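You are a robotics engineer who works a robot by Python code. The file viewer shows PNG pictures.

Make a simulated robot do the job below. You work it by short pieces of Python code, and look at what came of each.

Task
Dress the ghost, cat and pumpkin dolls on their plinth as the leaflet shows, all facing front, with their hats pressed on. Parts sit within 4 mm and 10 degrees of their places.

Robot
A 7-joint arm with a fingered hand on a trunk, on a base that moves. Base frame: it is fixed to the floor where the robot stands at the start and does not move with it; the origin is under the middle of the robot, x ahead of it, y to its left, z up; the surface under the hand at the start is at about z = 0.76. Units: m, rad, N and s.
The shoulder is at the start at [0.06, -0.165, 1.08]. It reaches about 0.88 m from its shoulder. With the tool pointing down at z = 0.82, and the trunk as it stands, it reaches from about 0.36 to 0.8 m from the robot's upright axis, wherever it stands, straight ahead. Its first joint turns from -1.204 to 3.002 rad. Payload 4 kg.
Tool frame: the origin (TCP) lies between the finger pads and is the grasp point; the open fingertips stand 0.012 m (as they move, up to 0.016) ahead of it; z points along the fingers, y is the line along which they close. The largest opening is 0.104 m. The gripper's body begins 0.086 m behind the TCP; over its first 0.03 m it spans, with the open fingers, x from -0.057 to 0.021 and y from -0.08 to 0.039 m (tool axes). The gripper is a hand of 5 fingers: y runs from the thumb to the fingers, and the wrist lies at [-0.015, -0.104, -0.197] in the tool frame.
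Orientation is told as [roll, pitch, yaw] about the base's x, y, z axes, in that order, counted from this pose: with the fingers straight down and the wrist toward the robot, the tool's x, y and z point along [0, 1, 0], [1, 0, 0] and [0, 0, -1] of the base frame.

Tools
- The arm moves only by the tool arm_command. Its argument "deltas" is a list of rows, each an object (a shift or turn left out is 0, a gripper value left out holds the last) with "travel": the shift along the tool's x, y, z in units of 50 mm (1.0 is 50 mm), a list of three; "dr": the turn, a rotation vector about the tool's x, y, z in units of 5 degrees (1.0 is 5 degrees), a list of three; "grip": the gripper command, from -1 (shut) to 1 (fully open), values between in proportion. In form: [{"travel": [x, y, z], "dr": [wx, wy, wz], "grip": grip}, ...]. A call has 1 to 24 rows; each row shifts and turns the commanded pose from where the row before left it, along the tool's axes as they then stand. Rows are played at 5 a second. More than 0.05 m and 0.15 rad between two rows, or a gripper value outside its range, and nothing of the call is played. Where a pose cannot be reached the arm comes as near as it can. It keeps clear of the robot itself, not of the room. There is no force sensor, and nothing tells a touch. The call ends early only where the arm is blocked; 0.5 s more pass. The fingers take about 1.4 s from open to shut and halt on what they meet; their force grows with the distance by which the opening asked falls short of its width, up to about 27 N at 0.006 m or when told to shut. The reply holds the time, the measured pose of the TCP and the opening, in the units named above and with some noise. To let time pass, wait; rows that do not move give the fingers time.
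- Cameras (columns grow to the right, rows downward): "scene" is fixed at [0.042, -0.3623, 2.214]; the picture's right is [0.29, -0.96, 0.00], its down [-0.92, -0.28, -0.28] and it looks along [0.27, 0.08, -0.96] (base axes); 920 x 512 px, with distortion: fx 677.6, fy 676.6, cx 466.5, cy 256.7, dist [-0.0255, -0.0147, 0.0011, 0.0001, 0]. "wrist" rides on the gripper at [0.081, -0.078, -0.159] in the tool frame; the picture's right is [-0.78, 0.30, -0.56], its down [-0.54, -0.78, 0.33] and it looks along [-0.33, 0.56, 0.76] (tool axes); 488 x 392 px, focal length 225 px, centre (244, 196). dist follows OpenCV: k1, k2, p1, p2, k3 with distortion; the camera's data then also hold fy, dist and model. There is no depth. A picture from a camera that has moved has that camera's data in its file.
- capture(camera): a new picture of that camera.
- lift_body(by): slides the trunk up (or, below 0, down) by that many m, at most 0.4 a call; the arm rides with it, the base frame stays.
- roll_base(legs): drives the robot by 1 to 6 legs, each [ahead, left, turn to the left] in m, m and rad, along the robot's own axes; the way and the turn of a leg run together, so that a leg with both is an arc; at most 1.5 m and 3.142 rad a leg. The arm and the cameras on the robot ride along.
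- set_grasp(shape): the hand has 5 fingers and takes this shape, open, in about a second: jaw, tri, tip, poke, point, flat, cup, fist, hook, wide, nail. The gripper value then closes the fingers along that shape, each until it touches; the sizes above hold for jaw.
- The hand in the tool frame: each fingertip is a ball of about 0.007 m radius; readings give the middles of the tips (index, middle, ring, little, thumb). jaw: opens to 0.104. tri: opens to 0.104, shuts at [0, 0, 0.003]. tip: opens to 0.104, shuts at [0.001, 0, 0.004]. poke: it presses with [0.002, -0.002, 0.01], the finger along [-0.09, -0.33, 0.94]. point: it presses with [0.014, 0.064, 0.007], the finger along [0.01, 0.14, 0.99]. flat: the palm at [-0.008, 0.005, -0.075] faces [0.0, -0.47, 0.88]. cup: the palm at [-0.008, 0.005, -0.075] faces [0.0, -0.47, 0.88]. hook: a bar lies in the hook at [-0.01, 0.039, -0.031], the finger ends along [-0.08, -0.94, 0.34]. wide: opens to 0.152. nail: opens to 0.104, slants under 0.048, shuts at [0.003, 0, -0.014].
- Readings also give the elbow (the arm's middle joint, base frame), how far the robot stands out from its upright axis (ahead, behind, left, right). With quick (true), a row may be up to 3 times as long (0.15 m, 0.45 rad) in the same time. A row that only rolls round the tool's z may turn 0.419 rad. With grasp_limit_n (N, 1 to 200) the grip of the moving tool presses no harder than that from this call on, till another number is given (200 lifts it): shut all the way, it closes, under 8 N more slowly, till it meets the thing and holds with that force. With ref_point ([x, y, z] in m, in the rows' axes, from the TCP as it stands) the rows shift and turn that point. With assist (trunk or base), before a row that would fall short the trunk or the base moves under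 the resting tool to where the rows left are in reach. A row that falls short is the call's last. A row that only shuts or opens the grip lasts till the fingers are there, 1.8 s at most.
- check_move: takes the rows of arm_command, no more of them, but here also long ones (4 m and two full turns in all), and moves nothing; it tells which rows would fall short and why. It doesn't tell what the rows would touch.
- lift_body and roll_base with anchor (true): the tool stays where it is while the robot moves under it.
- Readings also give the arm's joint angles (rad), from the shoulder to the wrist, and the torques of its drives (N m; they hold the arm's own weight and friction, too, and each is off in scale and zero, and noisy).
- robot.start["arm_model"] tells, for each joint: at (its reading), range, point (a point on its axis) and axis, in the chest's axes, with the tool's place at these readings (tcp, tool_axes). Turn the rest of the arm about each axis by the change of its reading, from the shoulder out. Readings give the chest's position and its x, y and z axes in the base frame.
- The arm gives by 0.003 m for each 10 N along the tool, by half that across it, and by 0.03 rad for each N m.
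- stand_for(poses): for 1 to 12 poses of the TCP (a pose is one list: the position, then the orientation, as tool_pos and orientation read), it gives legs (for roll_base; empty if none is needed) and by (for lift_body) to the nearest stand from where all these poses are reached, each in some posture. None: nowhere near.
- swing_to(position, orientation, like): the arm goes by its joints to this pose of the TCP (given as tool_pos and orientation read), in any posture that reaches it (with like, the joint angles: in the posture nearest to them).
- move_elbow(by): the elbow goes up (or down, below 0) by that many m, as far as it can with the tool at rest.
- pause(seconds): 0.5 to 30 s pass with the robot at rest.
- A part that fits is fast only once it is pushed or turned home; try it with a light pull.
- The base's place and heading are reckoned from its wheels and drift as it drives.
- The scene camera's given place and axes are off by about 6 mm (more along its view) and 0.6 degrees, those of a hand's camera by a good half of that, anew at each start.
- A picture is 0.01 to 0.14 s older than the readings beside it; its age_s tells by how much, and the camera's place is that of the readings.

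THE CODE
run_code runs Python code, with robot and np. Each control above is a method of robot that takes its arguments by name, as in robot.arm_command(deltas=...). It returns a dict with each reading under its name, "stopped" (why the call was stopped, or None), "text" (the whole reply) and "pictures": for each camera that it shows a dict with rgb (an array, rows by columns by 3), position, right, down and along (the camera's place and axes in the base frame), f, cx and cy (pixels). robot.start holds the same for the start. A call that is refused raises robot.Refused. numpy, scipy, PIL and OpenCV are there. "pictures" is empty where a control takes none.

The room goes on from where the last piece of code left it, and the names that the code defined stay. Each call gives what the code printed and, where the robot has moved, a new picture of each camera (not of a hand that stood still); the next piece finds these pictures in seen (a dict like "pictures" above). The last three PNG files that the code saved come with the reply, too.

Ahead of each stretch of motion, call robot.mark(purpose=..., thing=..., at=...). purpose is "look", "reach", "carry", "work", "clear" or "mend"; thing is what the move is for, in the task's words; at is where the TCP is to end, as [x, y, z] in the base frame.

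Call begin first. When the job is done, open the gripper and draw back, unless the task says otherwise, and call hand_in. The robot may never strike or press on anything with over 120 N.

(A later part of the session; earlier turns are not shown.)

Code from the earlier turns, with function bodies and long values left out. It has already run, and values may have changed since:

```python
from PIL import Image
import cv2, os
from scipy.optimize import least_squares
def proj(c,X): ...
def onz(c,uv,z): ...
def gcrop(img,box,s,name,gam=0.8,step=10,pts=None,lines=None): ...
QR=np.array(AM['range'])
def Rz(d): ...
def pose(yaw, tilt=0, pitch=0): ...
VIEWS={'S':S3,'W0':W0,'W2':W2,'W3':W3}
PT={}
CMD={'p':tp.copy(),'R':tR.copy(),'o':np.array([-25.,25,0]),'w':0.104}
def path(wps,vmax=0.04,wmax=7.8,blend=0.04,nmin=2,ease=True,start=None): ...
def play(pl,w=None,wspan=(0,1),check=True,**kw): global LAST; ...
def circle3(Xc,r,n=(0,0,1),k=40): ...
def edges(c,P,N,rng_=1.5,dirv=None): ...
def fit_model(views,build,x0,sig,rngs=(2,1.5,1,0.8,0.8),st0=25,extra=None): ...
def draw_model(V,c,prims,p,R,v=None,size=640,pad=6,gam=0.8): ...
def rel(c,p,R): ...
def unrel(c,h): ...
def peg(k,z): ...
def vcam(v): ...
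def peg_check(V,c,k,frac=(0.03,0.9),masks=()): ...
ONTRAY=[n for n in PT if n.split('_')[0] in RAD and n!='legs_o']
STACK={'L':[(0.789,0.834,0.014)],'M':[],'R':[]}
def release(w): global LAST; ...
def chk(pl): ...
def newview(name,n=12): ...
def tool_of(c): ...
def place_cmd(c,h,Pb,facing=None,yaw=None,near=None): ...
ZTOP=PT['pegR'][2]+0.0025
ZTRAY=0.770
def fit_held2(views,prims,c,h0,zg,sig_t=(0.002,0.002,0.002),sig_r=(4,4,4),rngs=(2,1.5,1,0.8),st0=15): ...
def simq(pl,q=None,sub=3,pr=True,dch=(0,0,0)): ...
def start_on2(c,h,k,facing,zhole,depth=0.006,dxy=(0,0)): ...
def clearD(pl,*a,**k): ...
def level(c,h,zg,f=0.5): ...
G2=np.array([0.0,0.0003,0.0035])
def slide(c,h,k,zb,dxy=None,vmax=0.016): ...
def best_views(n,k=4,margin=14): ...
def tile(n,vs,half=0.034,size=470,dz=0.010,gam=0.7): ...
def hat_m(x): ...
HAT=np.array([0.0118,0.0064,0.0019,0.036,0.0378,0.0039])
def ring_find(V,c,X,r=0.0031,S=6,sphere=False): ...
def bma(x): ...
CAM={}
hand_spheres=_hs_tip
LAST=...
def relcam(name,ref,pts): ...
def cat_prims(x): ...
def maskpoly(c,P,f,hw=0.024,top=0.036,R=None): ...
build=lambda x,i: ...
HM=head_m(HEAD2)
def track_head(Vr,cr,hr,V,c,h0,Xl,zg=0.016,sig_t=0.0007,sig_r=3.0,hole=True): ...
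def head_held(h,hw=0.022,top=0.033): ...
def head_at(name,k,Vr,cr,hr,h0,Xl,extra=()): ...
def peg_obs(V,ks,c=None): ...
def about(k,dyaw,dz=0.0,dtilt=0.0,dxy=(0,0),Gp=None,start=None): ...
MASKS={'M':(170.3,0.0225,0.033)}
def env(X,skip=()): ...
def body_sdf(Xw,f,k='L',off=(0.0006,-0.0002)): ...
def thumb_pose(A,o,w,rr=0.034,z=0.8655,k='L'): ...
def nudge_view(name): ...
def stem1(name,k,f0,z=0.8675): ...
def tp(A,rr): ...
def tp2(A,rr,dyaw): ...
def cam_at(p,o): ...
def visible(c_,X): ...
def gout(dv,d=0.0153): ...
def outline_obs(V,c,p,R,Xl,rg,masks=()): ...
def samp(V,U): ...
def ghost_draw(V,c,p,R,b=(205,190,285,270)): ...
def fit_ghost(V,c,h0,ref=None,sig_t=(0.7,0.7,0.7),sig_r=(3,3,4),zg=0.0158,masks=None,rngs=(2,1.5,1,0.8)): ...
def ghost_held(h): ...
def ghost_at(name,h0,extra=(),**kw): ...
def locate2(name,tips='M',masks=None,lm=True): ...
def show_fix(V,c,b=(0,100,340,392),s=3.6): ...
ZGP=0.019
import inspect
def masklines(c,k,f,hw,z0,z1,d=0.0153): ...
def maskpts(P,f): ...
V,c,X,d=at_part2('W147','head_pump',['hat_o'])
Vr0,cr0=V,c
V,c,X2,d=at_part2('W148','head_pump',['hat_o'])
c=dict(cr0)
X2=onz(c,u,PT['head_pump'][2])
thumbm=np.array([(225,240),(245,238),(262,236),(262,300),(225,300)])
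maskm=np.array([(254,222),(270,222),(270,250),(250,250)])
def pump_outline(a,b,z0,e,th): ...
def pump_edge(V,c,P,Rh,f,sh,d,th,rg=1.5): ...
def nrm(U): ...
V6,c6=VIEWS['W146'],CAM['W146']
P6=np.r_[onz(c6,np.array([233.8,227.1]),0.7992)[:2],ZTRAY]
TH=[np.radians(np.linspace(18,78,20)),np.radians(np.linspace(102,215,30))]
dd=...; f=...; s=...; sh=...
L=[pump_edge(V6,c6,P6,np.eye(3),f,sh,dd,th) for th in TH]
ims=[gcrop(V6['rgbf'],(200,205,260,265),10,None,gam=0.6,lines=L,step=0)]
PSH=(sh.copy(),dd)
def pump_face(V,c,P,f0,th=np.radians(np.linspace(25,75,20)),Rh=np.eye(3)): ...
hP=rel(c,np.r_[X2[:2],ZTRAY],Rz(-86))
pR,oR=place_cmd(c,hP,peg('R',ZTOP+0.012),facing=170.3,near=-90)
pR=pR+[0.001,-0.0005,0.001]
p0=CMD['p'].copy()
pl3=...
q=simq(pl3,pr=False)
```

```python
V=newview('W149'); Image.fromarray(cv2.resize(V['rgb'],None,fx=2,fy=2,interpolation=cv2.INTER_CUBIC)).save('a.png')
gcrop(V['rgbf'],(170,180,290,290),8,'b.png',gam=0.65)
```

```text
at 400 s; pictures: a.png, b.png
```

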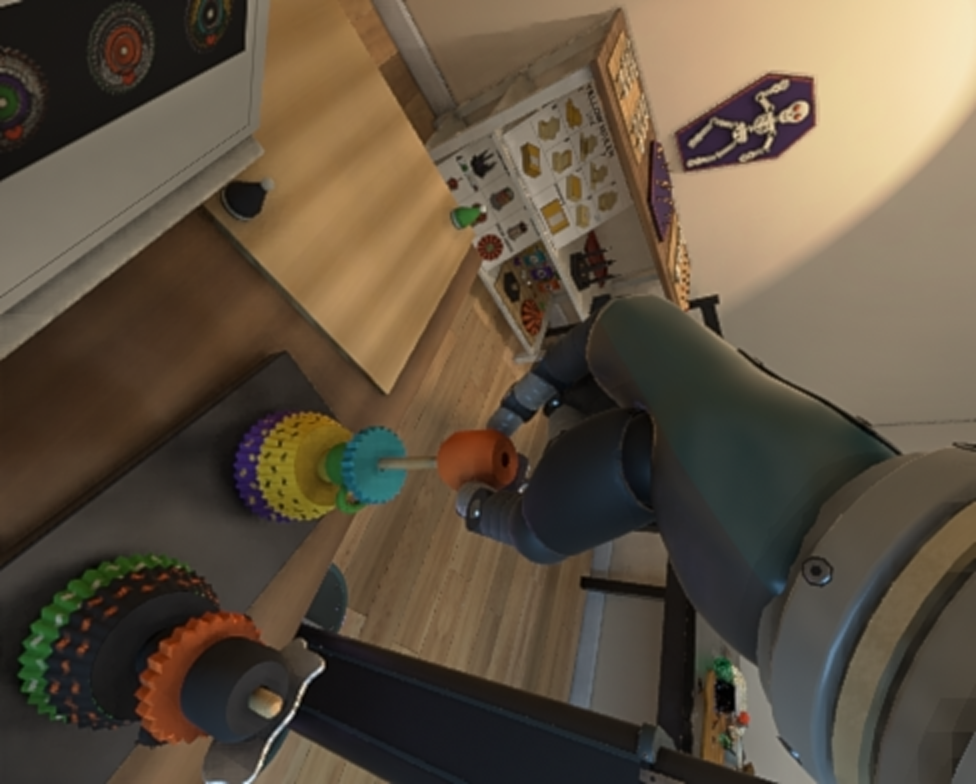

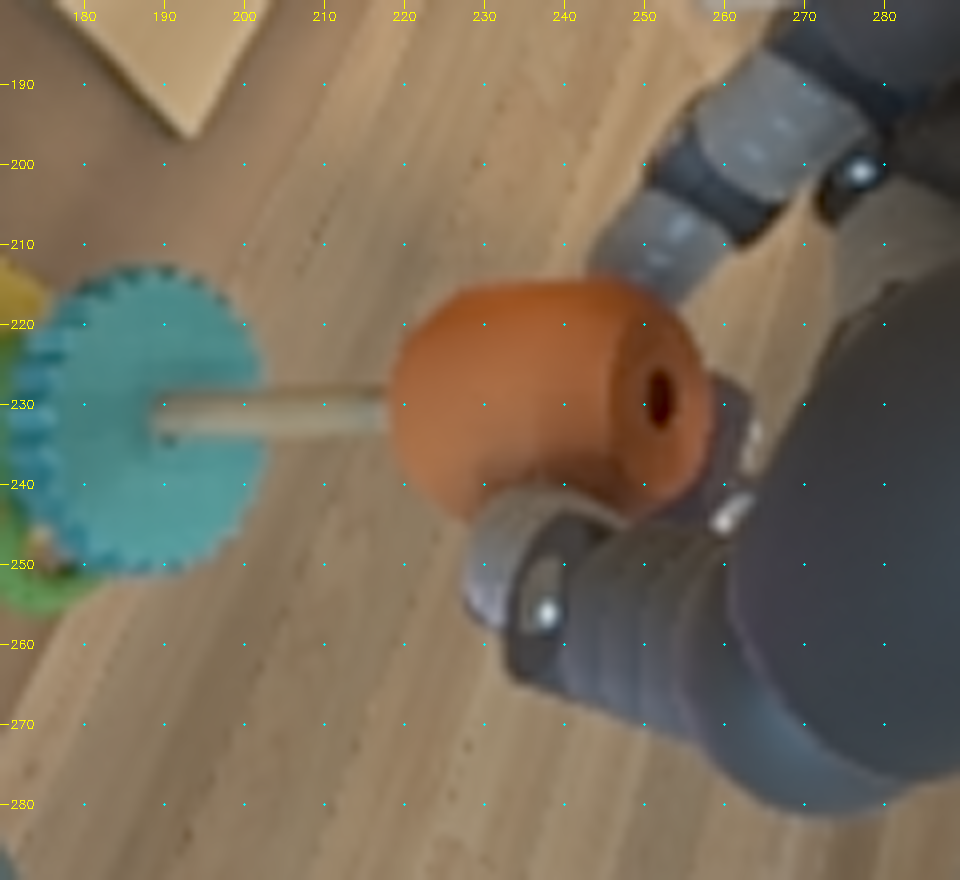

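```python
ONTRAY.remove('head_pump')
c=locate2('W149',tips='M')
h1,im=fit_held2([(V,c,[thumbm,maskm])],HM,c,hP,ZGP,sig_t=(0.0007,0.0007,0.0007),sig_r=(2.5,2.5,0.1))
p_,R_=unrel(c,h1); print('entry minus peg top',((p_-peg('R',ZTOP))*1e3).round(2))
ff,U=pump_face(V,c,p_,0.0,Rh=R_); print('mask turn',ff)
def pegl(c,k,z0=0.8867):
    L=[proj(c,circle3(peg(k,z0),0.0199,[0,0,1],k=49))]
    v=peg(k,ZTOP)-c['position']; s=np.cross(v,[0,0,1]); s/=np.linalg.norm(s)
    for sg in (-1,1): L.append(proj(c,np.array([peg(k,ZTOP)+sg*s*0.003,peg(k,z0)+sg*s*0.003])))
    return L
im2=gcrop(V['rgbf'],(165,190,265,270),8,None,gam=0.65,lines=pegl(c,'R')+[U],step=0)
Image.fromarray(np.hstack([im,im2])).save('a.png')
```

```text
edge pts 64 pts 2 [[-0.7, -0.3], [0.0, -0.1]] corr [ 1.3 -0.9 -0.4 -1.3  2.5  0.2] tool-cmd [ 1.2  1.3 -2.2]
held shift mm [-0.02 -0.28 -0.21] rot deg [-0.13  0.51 -0.  ] sd [0.4  0.35 0.4 ] [0.57 0.47 0.1 ] res 0.18
  axis [0.0179 0.0089 0.9998] facing 169.8 bottom [ 0.4373 -0.3046  0.9372]
entry minus peg top [ 1.79  0.37 10.64]
mask turn -2.1835208648859368
at 400 s; pictures: a.png
```

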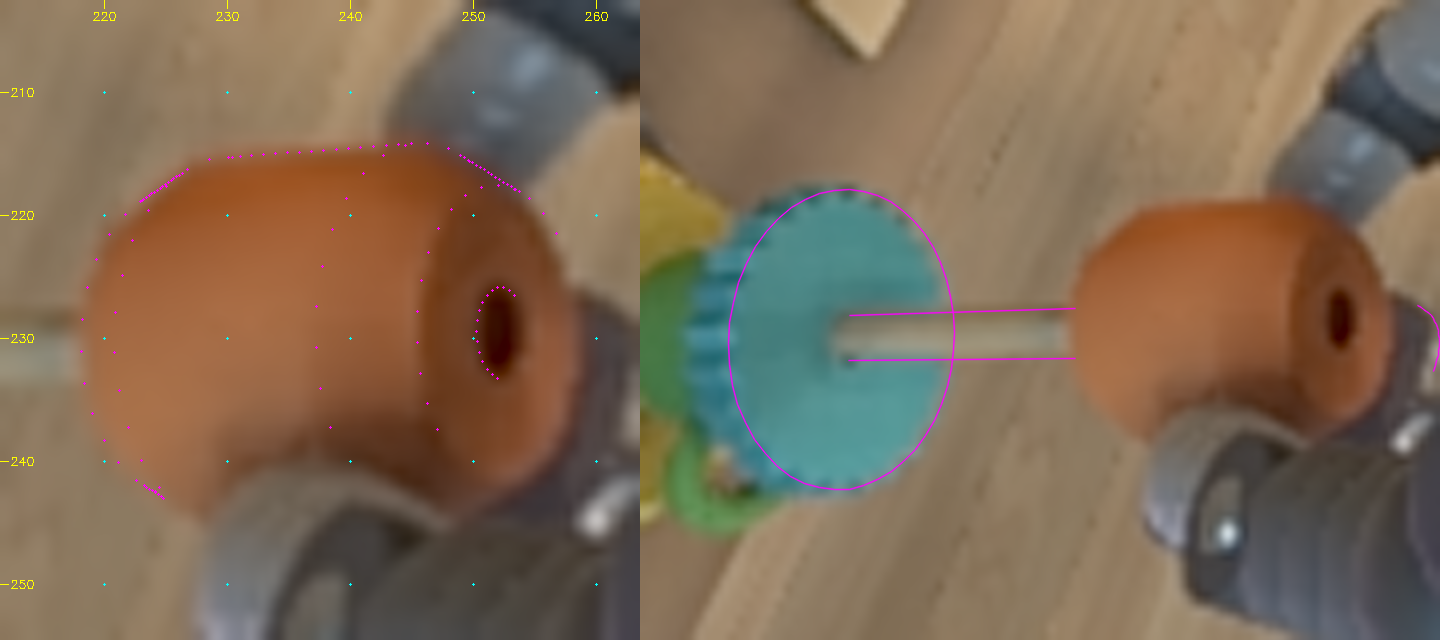

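```python
print([k for k in PT])
pts={k:proj(c,PT[k]) for k in PT if np.ndim(PT[k])==1 and len(PT[k])==3 and (PT[k]-c['position'])@c['along']>0.03}
vis={k:u for k,u in pts.items() if 8<u[0]<480 and 8<u[1]<384 and (k.startswith(('pl','tr','peg','lf','hat_k','hat_g')))}
print({k:u.round(1).tolist() for k,u in vis.items()})
ims=[]
for k,u in vis.items():
    x0,y0=int(np.clip(u[0]-12,0,463)),int(np.clip(u[1]-12,0,367)); im=gcrop(V['rgbf'],(x0,y0,x0+24,y0+24),12,None,gam=0.6,step=0,pts=[u]); cv2.putText(im,k,(5,20),0,0.6,(255,255,255),2); ims.append(im)
while len(ims)%5: ims.append(ims[0]*0)
Image.fromarray(np.vstack([np.hstack(ims[i:i+5]) for i in range(0,len(ims),5)])).save('a.png')
```

```text
['body_g', 'body_k', 'body_w', 'col_o', 'col_p', 'col_t', 'hat_g', 'hat_k', 'hat_o', 'head_cat', 'head_ghost', 'head_pump', 'legs_g', 'legs_o', 'legs_p', 'ov_k', 'ov_w', 'ov_y', 'pegL', 'pegL0', 'pegM', 'pegM0', 'pegR', 'pegR0', 'plBL', 'plBR', 'plFL', 'plFR', 'sk_g', 'sk_o', 'sk_p', 'trayNL', 'trayNR', 'lf0', 'lf1', 'lf2', 'lf3', 'lf4', 'lf5', 'lf6', 'lf7', 'lf8', 'lf9', 'lf10', 'lf11', 'lf12', 'lf13', 'lf14', 'lf15', 'lf16', 'lf17', 'lf18', 'lf19', 'lf20', 'lf21', 'lf22', 'lf23', 'lf24', 'lf25', 'lf26', 'lf27', 'lf28', 'lf29', 'lf30', 'lf31', 'lf32', 'lf33', 'lf34', 'lf35', 'lf36', 'lf37', 'lf38', 'lf39', 'lf40']
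{'hat_g': [241.3, 103.8], 'hat_k': [134.0, 91.5], 'pegM': [136.0, 352.9], 'pegM0': [56.8, 312.3], 'pegR': [217.0, 231.2], 'pegR0': [136.9, 232.7], 'plBR': [143.2, 175.2], 'plFR': [183.8, 230.4], 'trayNL': [193.1, 197.2], 'trayNR': [237.0, 118.0], 'lf38': [119.4, 21.6], 'lf40': [68.6, 27.0]}
at 400 s; pictures: a.png
```

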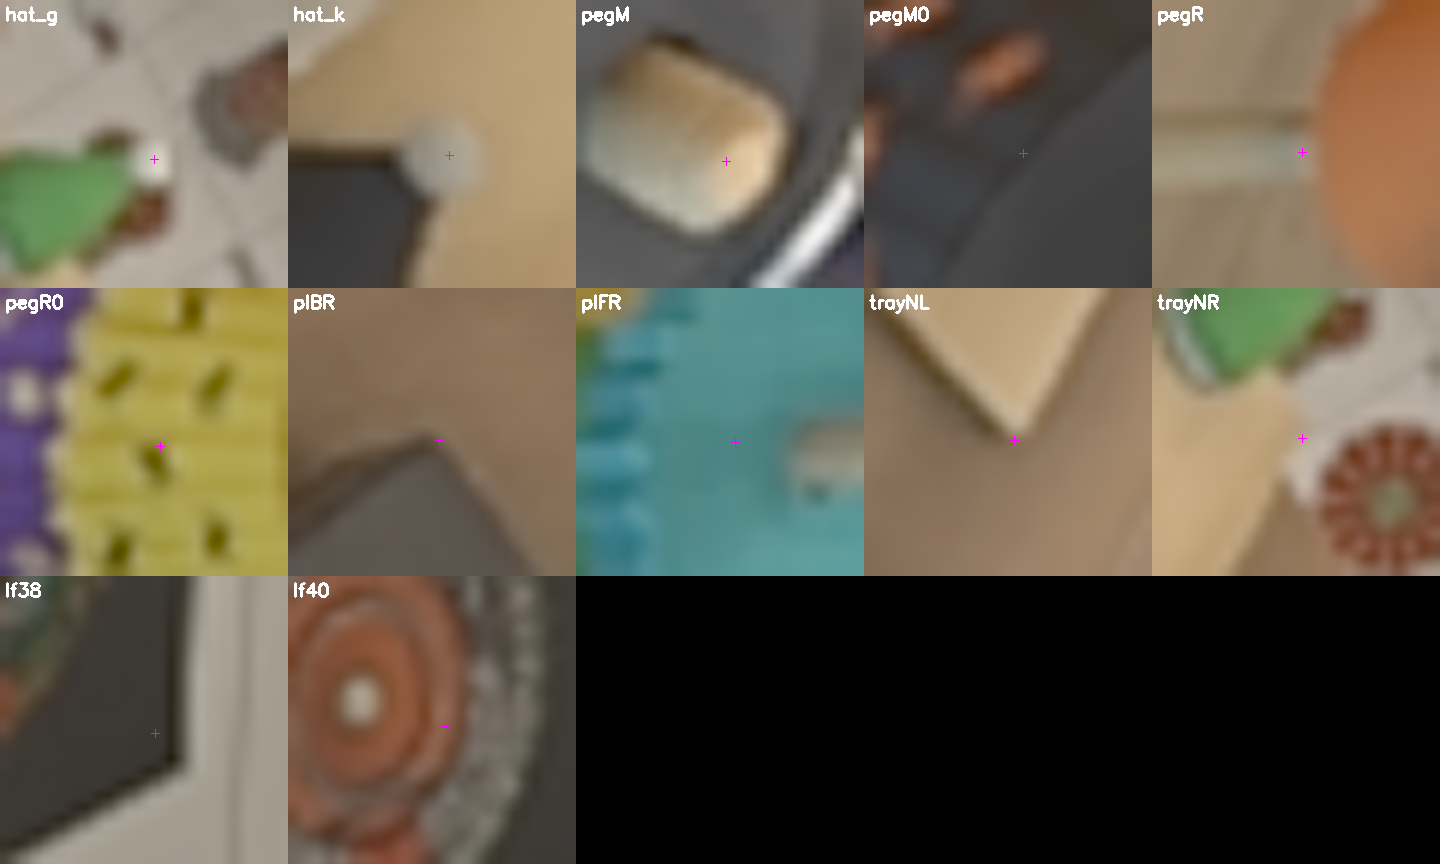

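```python
src=inspect.getsource(locate2).replace("def locate2(name,tips='M',masks=None,lm=True):","def locate3(name,tips='M',masks=None,lm=True,hats=(),xp=()):").replace("        if lm:","        ex+=[(PT[n],ring_find(V,c,PT[n],0.0039,rg+1,True),0.25) for n in hats]+list(xp)\n        if lm:")
exec(src)
c=locate3('W149',tips='M',hats=('hat_k','hat_g'))
peg_check(V,c,'R',frac=(0.03,0.24))
h1,im=fit_held2([(V,c,[thumbm,maskm])],HM,c,hP,ZGP,sig_t=(0.0007,0.0007,0.0007),sig_r=(2.5,2.5,0.1))
p_,R_=unrel(c,h1); print('entry minus peg top',((p_-peg('R',ZTOP))*1e3).round(2))
uc=ring_find(V,c,peg('R',0.8867),0.0199,2); print('collar',uc-proj(c,peg('R',0.8867)),(onz(c,uc,0.8867)-peg('R',0.8867))*1e3)
gcrop(V['rgbf'],(165,190,265,270),9,'a.png',gam=0.65,lines=pegl(c,'R'),step=0)
```

```text
edge pts 64 pts 4 [[-0.6, -0.4], [0.7, -0.2], [0.0, -0.2], [0.0, -0.1]] corr [ 0.9 -0.3 -0.6 -3.6  1.7  1.5] tool-cmd [ 1.   1.5 -2.3]
peg R seen offset along [-0.59  0.81 -0.  ] mm: nan 0.0 n 19
held shift mm [-0.02 -0.28 -0.21] rot deg [-0.13  0.51 -0.  ] sd [0.4  0.35 0.4 ] [0.57 0.47 0.1 ] res 0.18
  axis [0.017  0.0112 0.9998] facing 169.9 bottom [ 0.4371 -0.3045  0.9372]
entry minus peg top [ 1.62  0.46 10.57]
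collar [-0.9  1. ] [0.3926 1.5763 0.    ]
at 400 s; pictures: a.png
```

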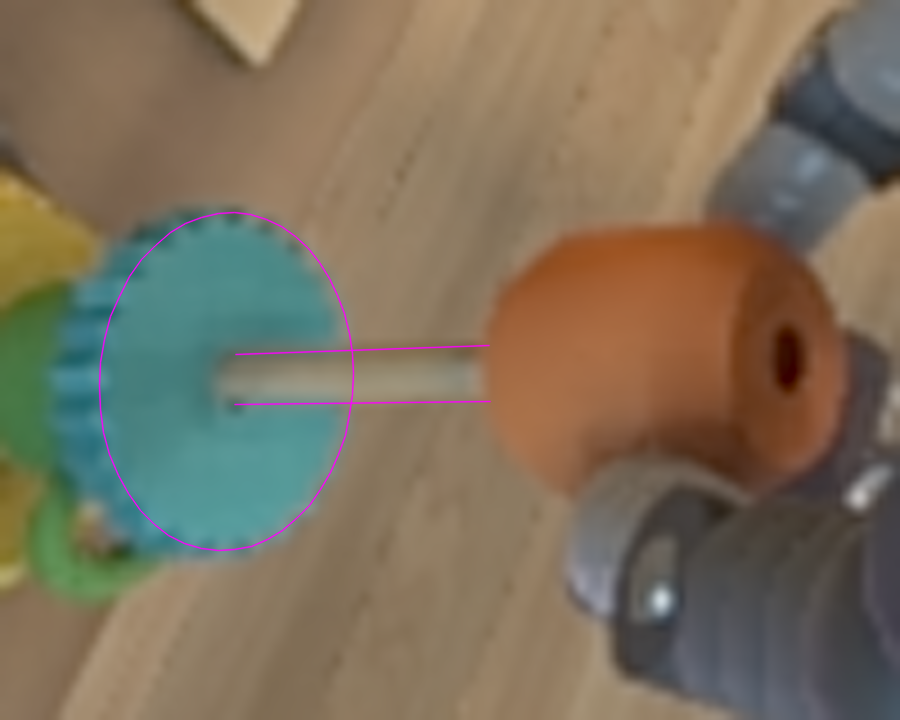

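```python
hP1=h1
r=start_on2(c,level(c,h1,ZGP,0.3),'R',170.8,0.0,depth=0.009,dxy=(0.0003,0.0002))
```

```text
move [ -1.7  -0.5 -10.6] [1.  0.7 0.4]
t 401.4 stopped None pos [ 0.4366 -0.3018  0.9401] err mm [ 0.2  2.5 -2.3] rot err mrad [ -7.   3. -10.] w 0.0248 
  q [1.749, 0.262, -2.142, 1.763, 1.819, -1.765, 2.744] elbow [0.4259, -0.4563, 1.2932] tq [21.29, -0.41, 5.88, -0.18, 0.24, -0.81, 0.07] tips [-0.0007, 0.02, 0.0043] [0.0005, -0.0179, 0.0029] trunk [-0.737, 0.173]
at 401 s; pictures: scene, wrist
```

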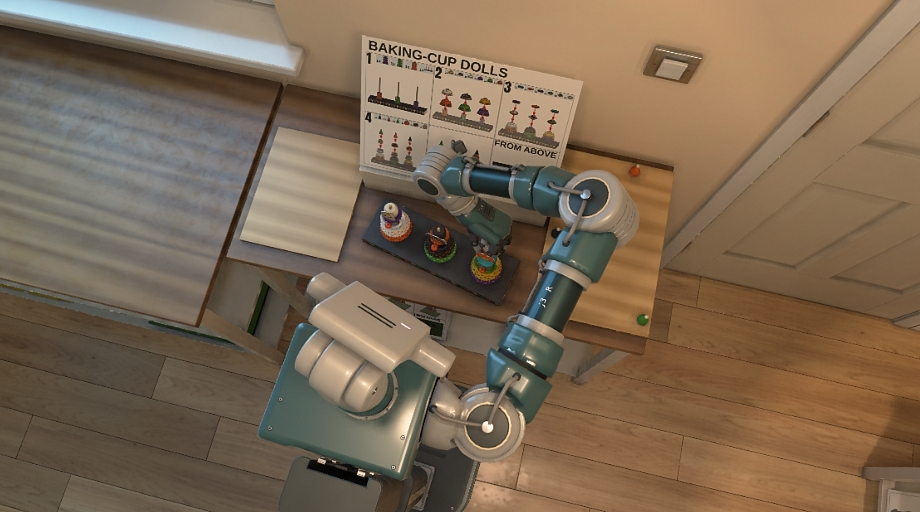

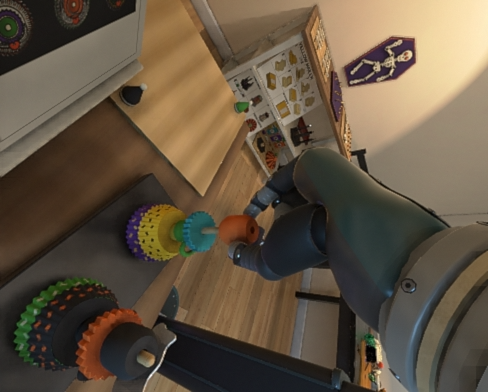

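```python
V=newview('W150'); c=locate3('W150',tips='M',hats=('hat_k',))
h2,im=fit_held2([(V,c,[thumbm,maskm])],HM,c,hP1,ZGP,sig_t=(0.0007,0.0007,0.001),sig_r=(3,3,0.1))
p_,R_=unrel(c,h2); print('entry minus peg top',((p_-peg('R',ZTOP))*1e3).round(2))
ff,U=pump_face(V,c,p_,0.0,Rh=R_); print('mask turn',ff)
im2=gcrop(V['rgbf'],(175,190,275,270),8,None,gam=0.65,lines=pegl(c,'R')+[U],step=0)
Image.fromarray(np.hstack([im,im2])).save('a.png')
```

```text
edge pts 59 pts 2 [[-0.2, -0.2], [0.6, -0.4]] corr [ 0.3 -0.8 -0.8 -4.5  0.3 -3.1] tool-cmd [-0.1  1.6 -3.2]
held shift mm [-0.17 -0.1  -0.15] rot deg [-1.72  0.24 -0.  ] sd [0.42 0.37 0.43] [0.59 0.5  0.1 ] res 0.16
  axis [0.006  0.0356 0.9993] facing 170.5 bottom [ 0.4345 -0.3054  0.9165]
entry minus peg top [ -1.06  -0.43 -10.08]
mask turn -1.54268394097676
at 401 s; pictures: a.png
```

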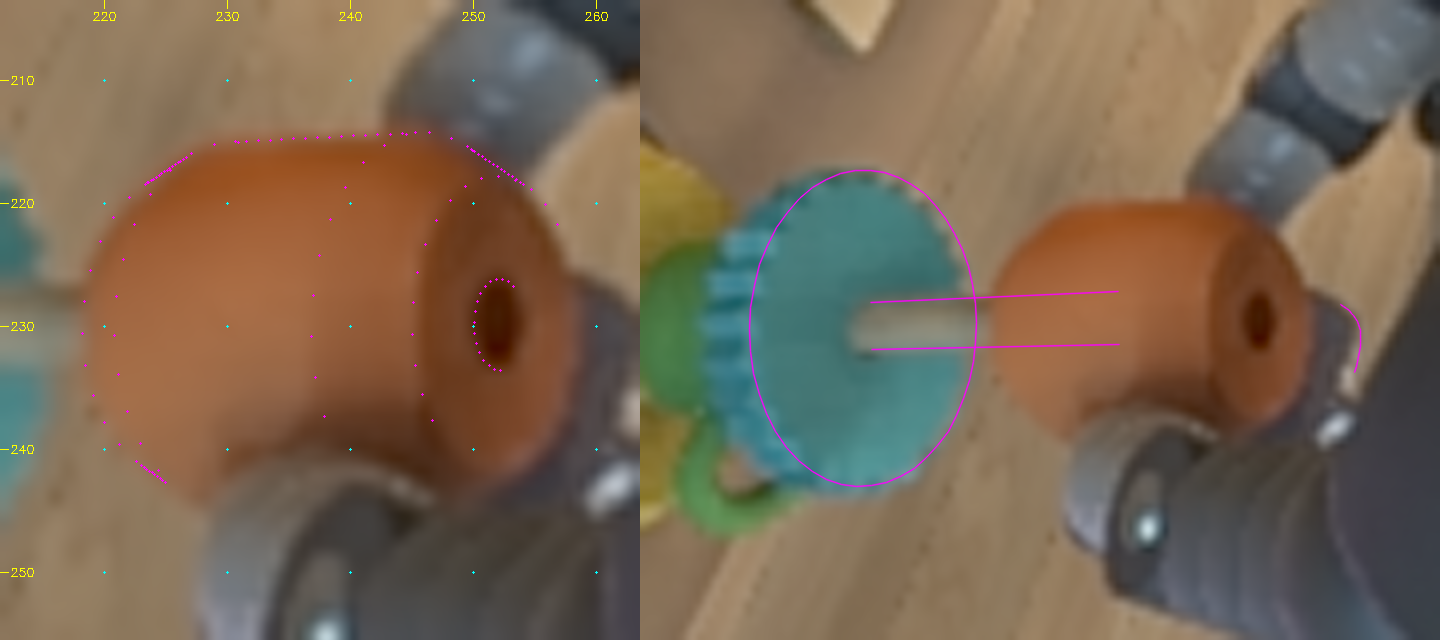

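```python
pt,Rt=tool_of(c); dz=0.8877-p_[2]; print(dz)
P,r_,l=hand_spheres(0.0245); W=P@Rt.T+pt+[0,0,dz]; D=np.linalg.norm(W-peg('R',ZTOP-0.003),axis=1)-r_-0.0031
print(sorted([(round(float(b)*1e3,1),a) for a,b in zip(l,D)])[:4])
print({k:LAST[k] for k in LAST if 'tip' in k.lower()})
for w in (0.0245,0.042):
    P,r_,l=hand_spheres(w); W=P@Rt.T+pt+[0,0,dz]; Mp=maskpts(peg('R',0.8867),170); D=np.linalg.norm(W[:,None]-Mp[None],axis=2).min(1)-r_
    print(w,sorted([(round(float(b)*1e3,1),a) for a,b in zip(l,D)])[:3])
```

```text
-0.028804894339696574
[(4.6, 'curl'), (11.3, 'curl'), (13.5, 'itip'), (13.7, 'itip')]
{'fingertips': [[-0.0007, 0.02, 0.0043], [-0.0082, -0.0021, -0.0595], [-0.0267, -0.0056, -0.0657], [-0.0364, -0.0049, -0.0713], [0.0005, -0.0179, 0.0029]]}
0.0245 [(1.7, 'ttip'), (5.1, 'ttip'), (10.0, 'ttip')]
0.042 [(3.8, 'ttip'), (8.3, 'ttip'), (13.5, 'ttip')]
at 401 s; pictures: none, as the robot has not moved
```

```python
r=slide(c,h2,'R',0.8879,dxy=(0.0003,-0.0004))
```

```text
clearance mm: [(6, 'pegR', 'curl', 16)]
down -0.0286
t 402.5 stopped None pos [ 0.4365 -0.3023  0.9122] err mm [-0.2  2.4 -1.6] rot err mrad [ -7.   5. -10.] w 0.0248 
  q [1.693, 0.25, -2.166, 1.73, 1.775, -1.73, 2.745] elbow [0.4308, -0.4539, 1.2734] tq [21.11, -0.2, 5.26, -0.27, 0.12, -1.11, 0.1] tips [-0.0007, 0.02, 0.0043] [0.0005, -0.0179, 0.0029] trunk [-0.737, 0.173]
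at 403 s; pictures: scene, wrist
```

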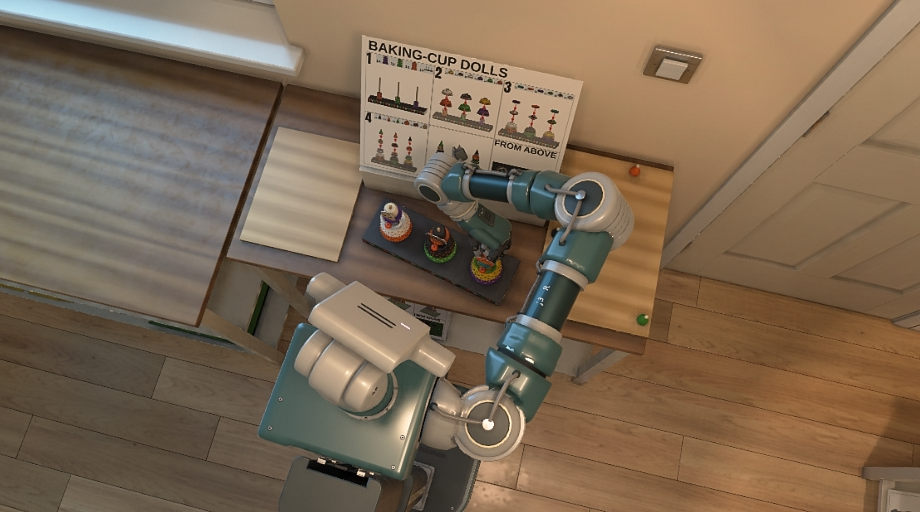

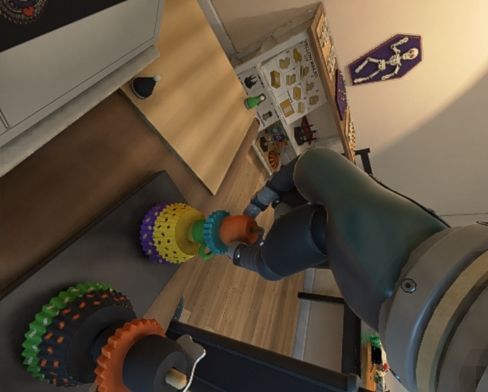

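```python
V=newview('W151'); c=locate3('W151',tips='M',hats=('hat_k',))
pegm=np.array([(246,222),(268,222),(268,236),(246,236)])
h3,im=fit_held2([(V,c,[thumbm,maskm,pegm])],HM,c,h2,ZGP,sig_t=(0.0007,0.0007,0.001),sig_r=(3,3,0.1))
p_,R_=unrel(c,h3); print('bottom minus collar',((p_-peg('R',0.8867))*1e3).round(2))
ff,U=pump_face(V,c,p_,0.0,Rh=R_); print('mask turn',ff)
im2=gcrop(V['rgbf'],(185,190,285,270),8,None,gam=0.65,lines=pegl(c,'R')+[U],step=0)
Image.fromarray(np.hstack([im,im2])).save('a.png')
```

```text
edge pts 58 pts 2 [[-0.2, -0.1], [0.6, -0.8]] corr [ 0.6 -0.9 -2.5 -6.9 -0.5 -2.7] tool-cmd [-0.6  0.6 -3.8]
held shift mm [ 0.46  0.42 -0.07] rot deg [ 1.62 -1.22 -0.  ] sd [0.47 0.43 0.51] [0.67 0.55 0.1 ] res 0.19
  axis [-0.0153  0.0087  0.9998] facing 170.5 bottom [ 0.4351 -0.3059  0.8872]
bottom minus collar [-0.4  -0.97  0.45]
mask turn 0.4547978839738134
at 403 s; pictures: a.png
```

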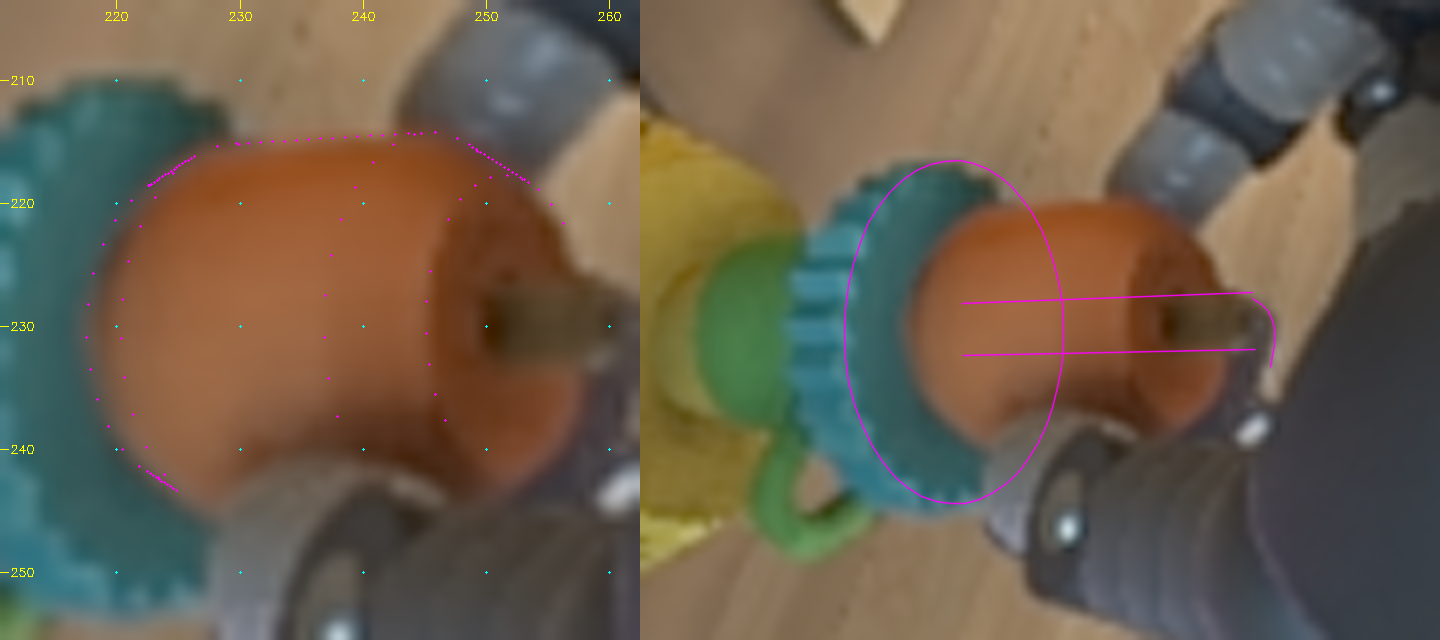

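```python
robot.mark(purpose='clear',thing='pumpkin head',at=[float(x) for x in CMD['p']+[0,0,0.05]])
r=release(0.042)
STACK['R'].append((0.8867,0.916,0.0142)); MASKS['R']=(170.3,0.0205,0.037)
```

```text
t 404.2 stopped None pos [ 0.4366 -0.3025  0.9125] err mm [-0.1  2.2 -1.3] rot err mrad [ -7.   3. -10.] w 0.042 
  q [1.693, 0.25, -2.166, 1.731, 1.773, -1.73, 2.745] elbow [0.4308, -0.4539, 1.2734] tq [20.87, -0.21, 5.42, -0.29, 0.26, -1.11, 0.05] tips [0.0007, 0.0281, 0.004] [0.0003, -0.0292, 0.0032] trunk [-0.737, 0.173]
at 404 s; pictures: scene, wrist
```

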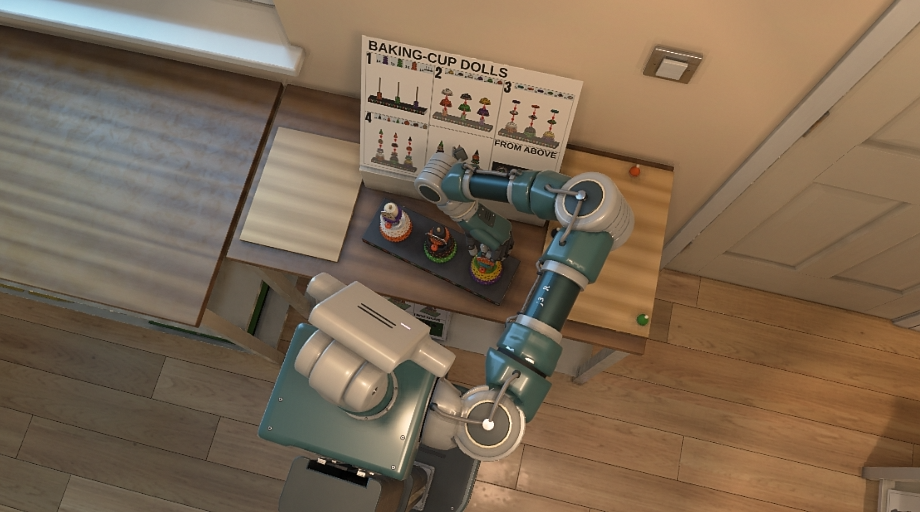

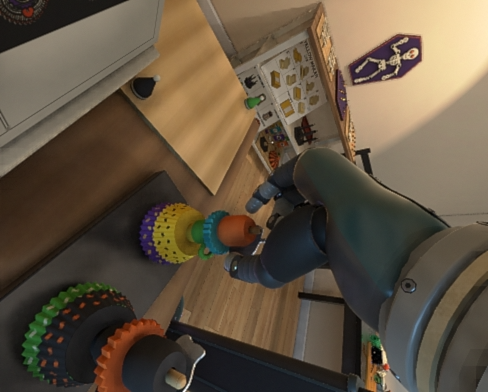

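```python
V=newview('W152'); c=locate3('W152',tips='M',hats=('hat_k',))
uh=proj(c,peg('R',0.916))
ff,U=pump_face(V,c,unrel(c,h3)[0]*[1,1,0]+[0,0,0.8867],170.0); print('facing',ff)
gcrop(V['rgbf'],(185,190,285,270),9,'a.png',gam=0.6,lines=[U],step=0)
print(best_views('hat_k',8)); print(best_views('hat_o',8)); print(best_views('hat_g',8))
vs=[v[1] for v in best_views('hat_k',3)]; vo=[v[1] for v in best_views('hat_o',3)]; vg=[v[1] for v in best_views('hat_g',3)]
Image.fromarray(np.vstack([tile('hat_k',vs,0.028,dz=0.016),tile('hat_o',vo,0.028,dz=0.016),tile('hat_g',vg,0.028,dz=0.016)])).save('b.png')
```

```text
edge pts 57 pts 2 [[-0.2, -0.1], [0.5, -0.7]] corr [ 0.7 -0.6 -2.4 -8.  -0.1 -2.1] tool-cmd [-0.4  0.4 -3.4]
facing 171.37750324407875
[(0.173, 'W86', -90, 61), (0.174, 'W87', -90, 61), (0.176, 'W109', 140, 51), (0.176, 'W110', 140, 51), (0.182, 'W85', -91, 62), (0.191, 'W111', 140, 54), (0.195, 'W108', 141, 56), (0.212, 'W102', -165, 53)]
[(0.198, 'W146', 159, 42), (0.222, 'W93', 127, 49), (0.222, 'W94', 127, 49), (0.232, 'W92', 128, 51), (0.236, 'W95', 127, 52), (0.283, 'W121', 161, 29), (0.287, 'W120', 161, 32), (0.289, 'W11', 175, 51)]
[(0.206, 'W115', 70, 47), (0.528, 'W151', 73, 26), (0.528, 'W152', 73, 26), (0.536, 'W35', 106, 18), (0.537, 'W34', 108, 21), (0.542, 'W150', 73, 28), (0.551, 'W149', 72, 30), (0.552, 'W2', 105, 52)]
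at 404 s; pictures: a.png, b.png
```

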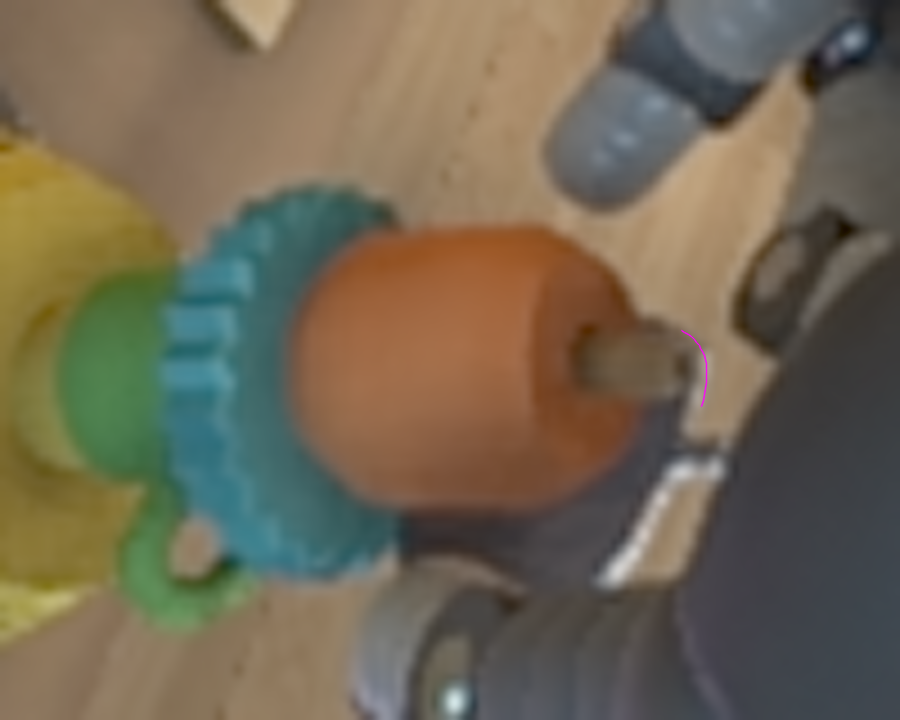

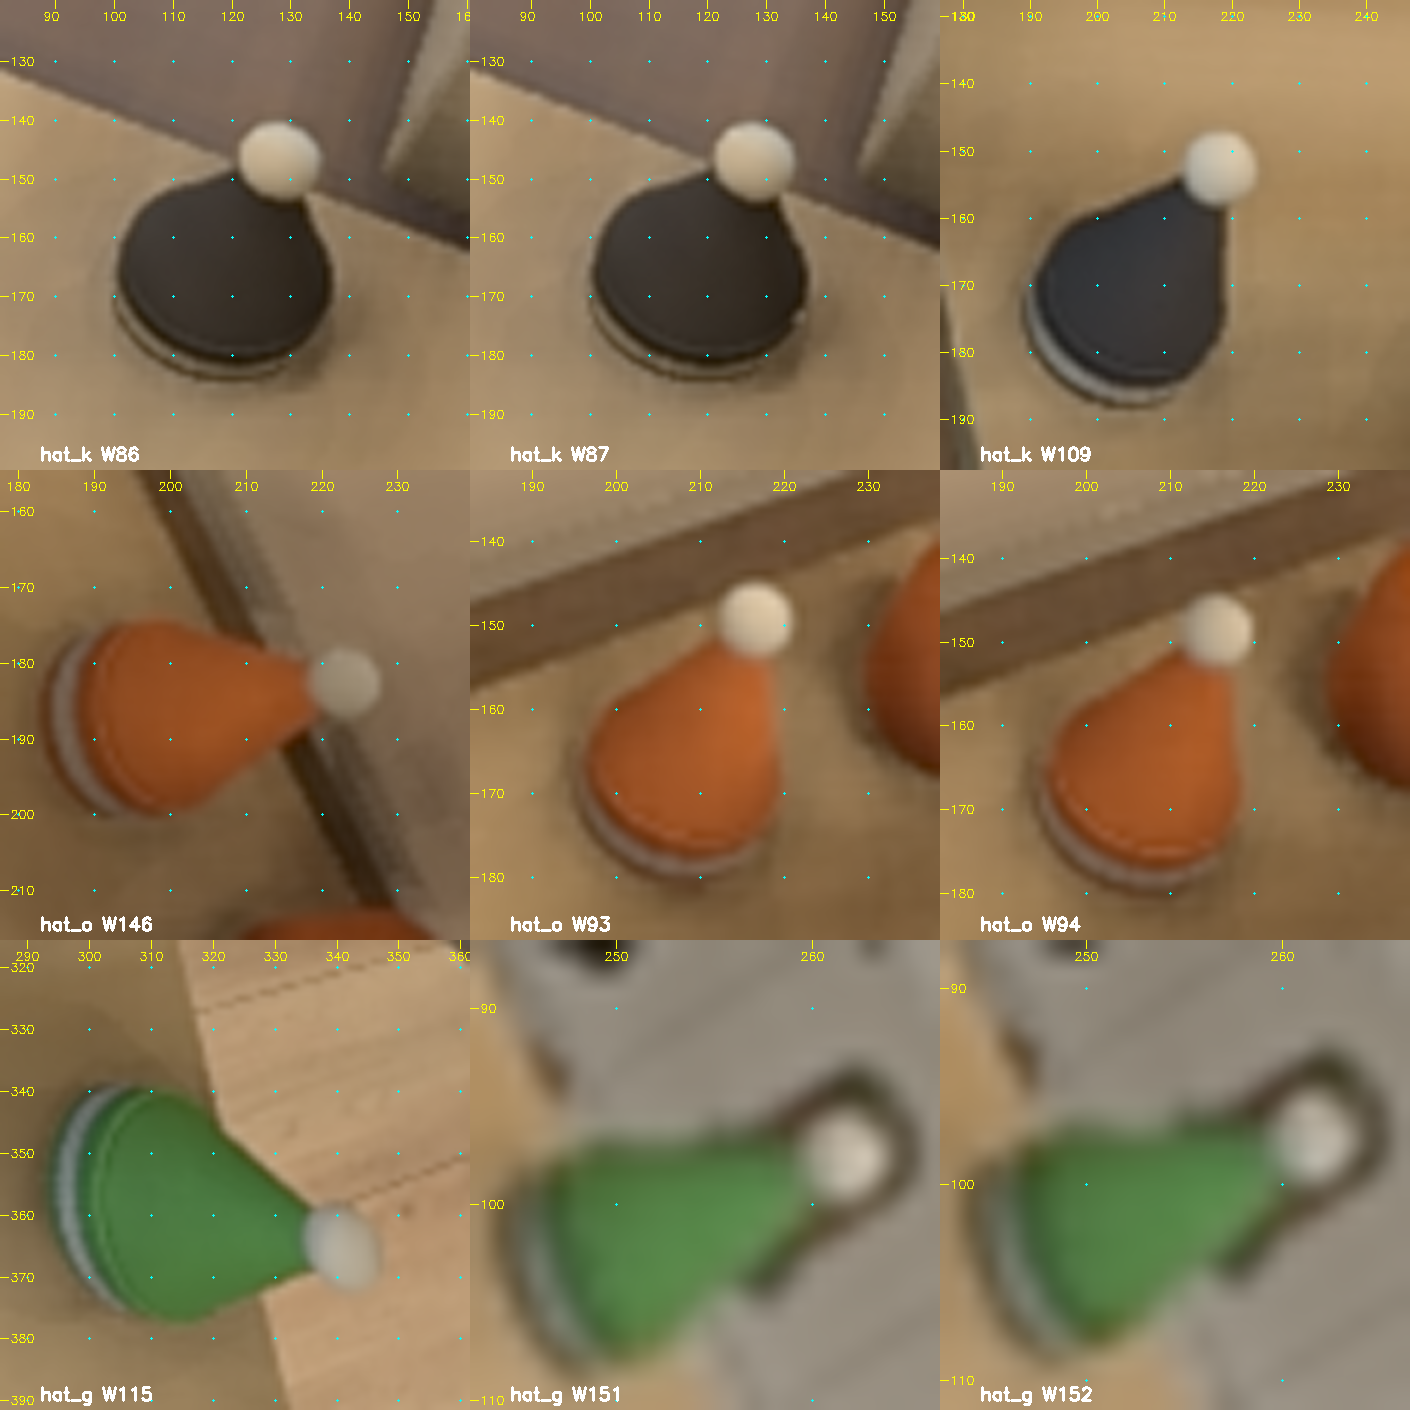

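```python
def side_rect(v,n,S=16):
    V=VIEWS[v]; c=CAM.get(v) or vcam(v); u=ring_find(V,c,PT[n],0.0039,5,True); Xp=onz(c,u,PT[n][2]); P=np.r_[Xp[:2],ZTRAY]
    dv=c['position']-P; az=np.arctan2(dv[1],dv[0]); 
    # unwrap at r=11.8
    A=az+np.radians(np.arange(-80,80,0.4)); Z=np.arange(0.016,-0.003,-1e-3/S); AA,ZZ=np.meshgrid(A,Z)
    Xw=P+np.stack([0.0118*np.cos(AA),0.0118*np.sin(AA),ZZ],-1); U=proj(c,Xw.reshape(-1,3)).reshape(*AA.shape,2).astype(np.float32)
    im=cv2.remap(V['rgbf'],U[...,0],U[...,1],cv2.INTER_CUBIC); im=(255*(np.clip(im*1.3,0,255)/255)**0.7).astype(np.uint8).copy()
    for z in range(-2,16,2): cv2.putText(im,str(z),(0,int((16-z)*S)+4),0,0.4,(255,255,0),1); cv2.circle(im,(200,int((16-z)*S)),1,(0,255,255),-1)
    return im,draw_model(V,c,hat_m(HAT),P,np.eye(3),size=400,gam=0.65)
R_=[side_rect(*a) for a in (('W146','hat_o'),('W147','hat_o'),('W115','hat_g'),('W109','hat_k'))]
Image.fromarray(np.vstack([np.hstack([r[0] for r in R_]),np.hstack([r[1] for r in R_])])).save('a.png')
```

```text
at 404 s; pictures: a.png
```

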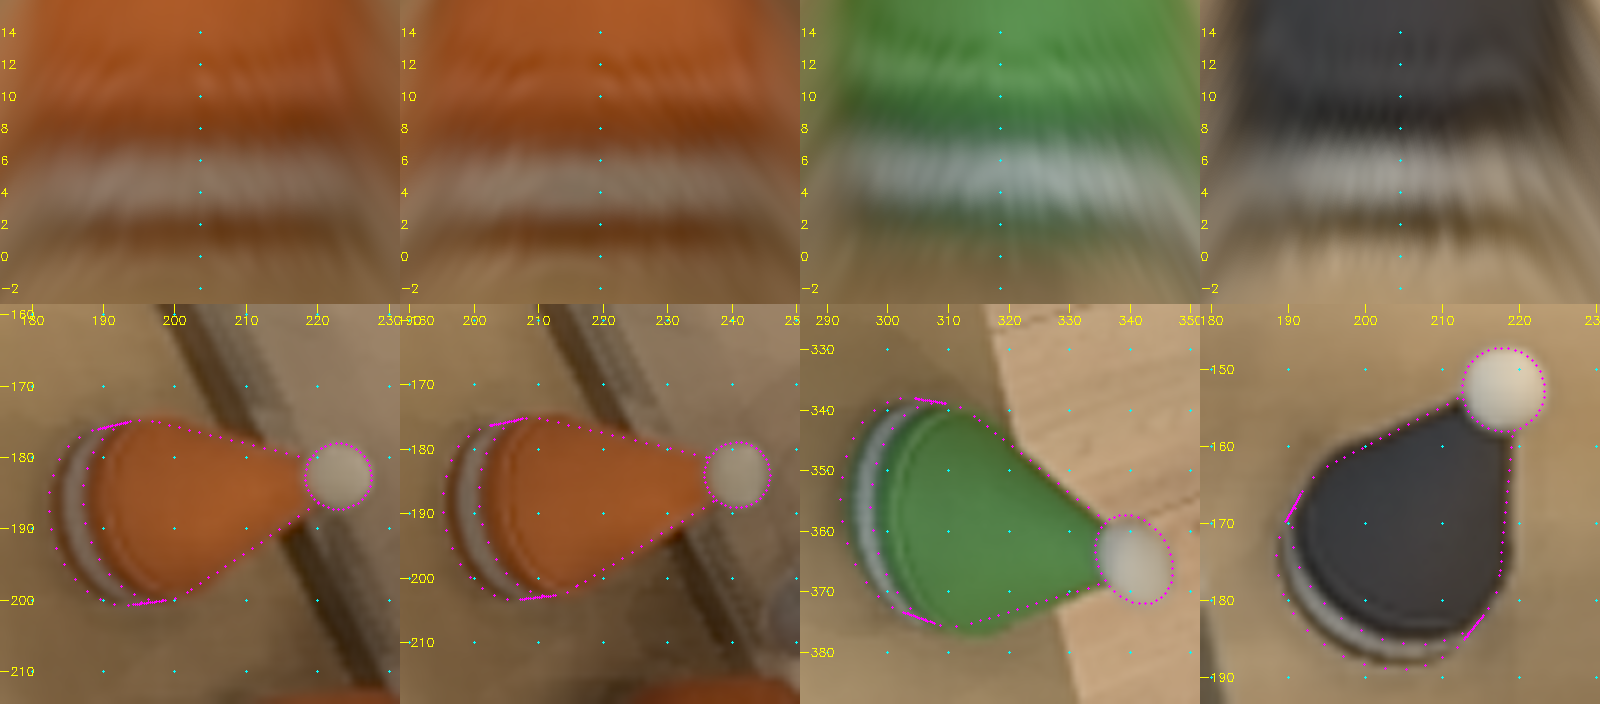

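```python
def hat_m2(x):
    r,hb,rc,rt,hc,zp,rp=x; return [('cone',np.zeros(2),0,hb,r,r,'sbt',32),('cone',np.zeros(2),hb,hc,rc,rt,'s',32),('ell',np.array([0,0,zp]),np.array([rp,rp,rp]),0.0)]
views=[];P0=[]
for v,n in (('W146','hat_o'),('W147','hat_o'),('W115','hat_g'),('W109','hat_k'),('W93','hat_o')):
    Vv=VIEWS[v]; cc=CAM.get(v) or vcam(v); u=ring_find(Vv,cc,PT[n],0.0039,5,True); views.append((Vv,cc,[])); P0.append(np.r_[onz(cc,u,PT[n][2])[:2],ZTRAY])
x0=np.r_[0.0115,0.0097,0.0104,0.0019,0.036,0.0378,0.0039,np.zeros(10)]
sig=np.r_[0.0005,0.001,0.0005,0.0005,1e-6,0.001,0.0003,np.full(10,0.001)]
x,sd,D,rm=fit_model(views,lambda x,i:(hat_m2(x[:7]),P0[i]+np.r_[x[7+2*i:9+2*i],0],np.eye(3)),x0,sig,rngs=(1.2,1,0.8),st0=15)
print((x*1e3).round(2),(sd*1e3).round(2)[:7],rm); HAT2=x[:7]; HATM=hat_m2(HAT2)
Image.fromarray(np.hstack([draw_model(v[0],v[1],HATM,P0[i]+np.r_[x[7+2*i:9+2*i],0],np.eye(3),size=400,gam=0.65) for i,v in enumerate(views[:4])])).save('a.png')
ZGH=0.008
hs=[((0,0,z),r) for z,r in ((0.014,0.0088),(0.02,0.007),(0.026,0.005),(0.032,0.0032),(0.0378,0.004))]
for pit in (-10,0,10):
  for t in (-25,-20,-15,-10,-5,0,10,20):
    R=pose(0,t,pit); out=[]
    for w in (0.034,0.0195):
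        P,r_,l=hand_spheres(w); m=np.array([a not in('itip','ttip') for a in l]); W=(P-G2)@R.T+[0,0,ZGH]
        Dm=np.min([np.linalg.norm(W-np.array(cx),axis=1)-r_-rr for cx,rr in hs],0); Dm[~m]=1; out.append((round(float(Dm.min())*1e3,1),l[Dm.argmin()]))
    print(pit,t,out)
```

```text
[11.69  9.59 11.81  1.79 36.   37.86  3.73  0.06  0.01  0.15  0.06 -0.3  -0.13  0.16 -0.27 -0.22  0.38] [0.04 0.16 0.1  0.1  0.   0.11 0.03] 0.19380682284208384
-10 -25 [(-7.1, 'curl'), (-7.1, 'curl')]
-10 -20 [(-8.5, 'curl'), (-8.5, 'curl')]
-10 -15 [(-8.5, 'curl'), (-8.5, 'curl')]
-10 -10 [(-7.0, 'curl'), (-7.0, 'curl')]
-10 -5 [(-4.9, 'curl'), (-4.9, 'curl')]
-10 0 [(-2.5, 'curl'), (-2.5, 'curl')]
-10 10 [(2.6, 'curl'), (2.6, 'curl')]
-10 20 [(7.7, 'curl'), (7.7, 'curl')]
0 -25 [(-7.2, 'curl'), (-7.2, 'curl')]
0 -20 [(-8.6, 'curl'), (-8.6, 'curl')]
0 -15 [(-8.5, 'curl'), (-8.5, 'curl')]
0 -10 [(-7.1, 'curl'), (-7.1, 'curl')]
0 -5 [(-4.9, 'curl'), (-4.9, 'curl')]
0 0 [(-2.5, 'curl'), (-2.5, 'curl')]
0 10 [(2.6, 'curl'), (2.6, 'curl')]
0 20 [(7.7, 'curl'), (7.7, 'curl')]
10 -25 [(-3.8, 'curl'), (-3.8, 'curl')]
10 -20 [(-4.5, 'curl'), (-4.5, 'curl')]
10 -15 [(-4.4, 'curl'), (-4.4, 'curl')]
10 -10 [(-3.5, 'curl'), (-3.5, 'curl')]
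10 -5 [(-2.0, 'curl'), (-2.0, 'curl')]
10 0 [(-0.1, 'curl'), (-0.1, 'curl')]
10 10 [(4.3, 'curl'), (4.3, 'curl')]
10 20 [(8.7, 'curl'), (7.3, 'thumb')]
at 404 s; pictures: a.png
```

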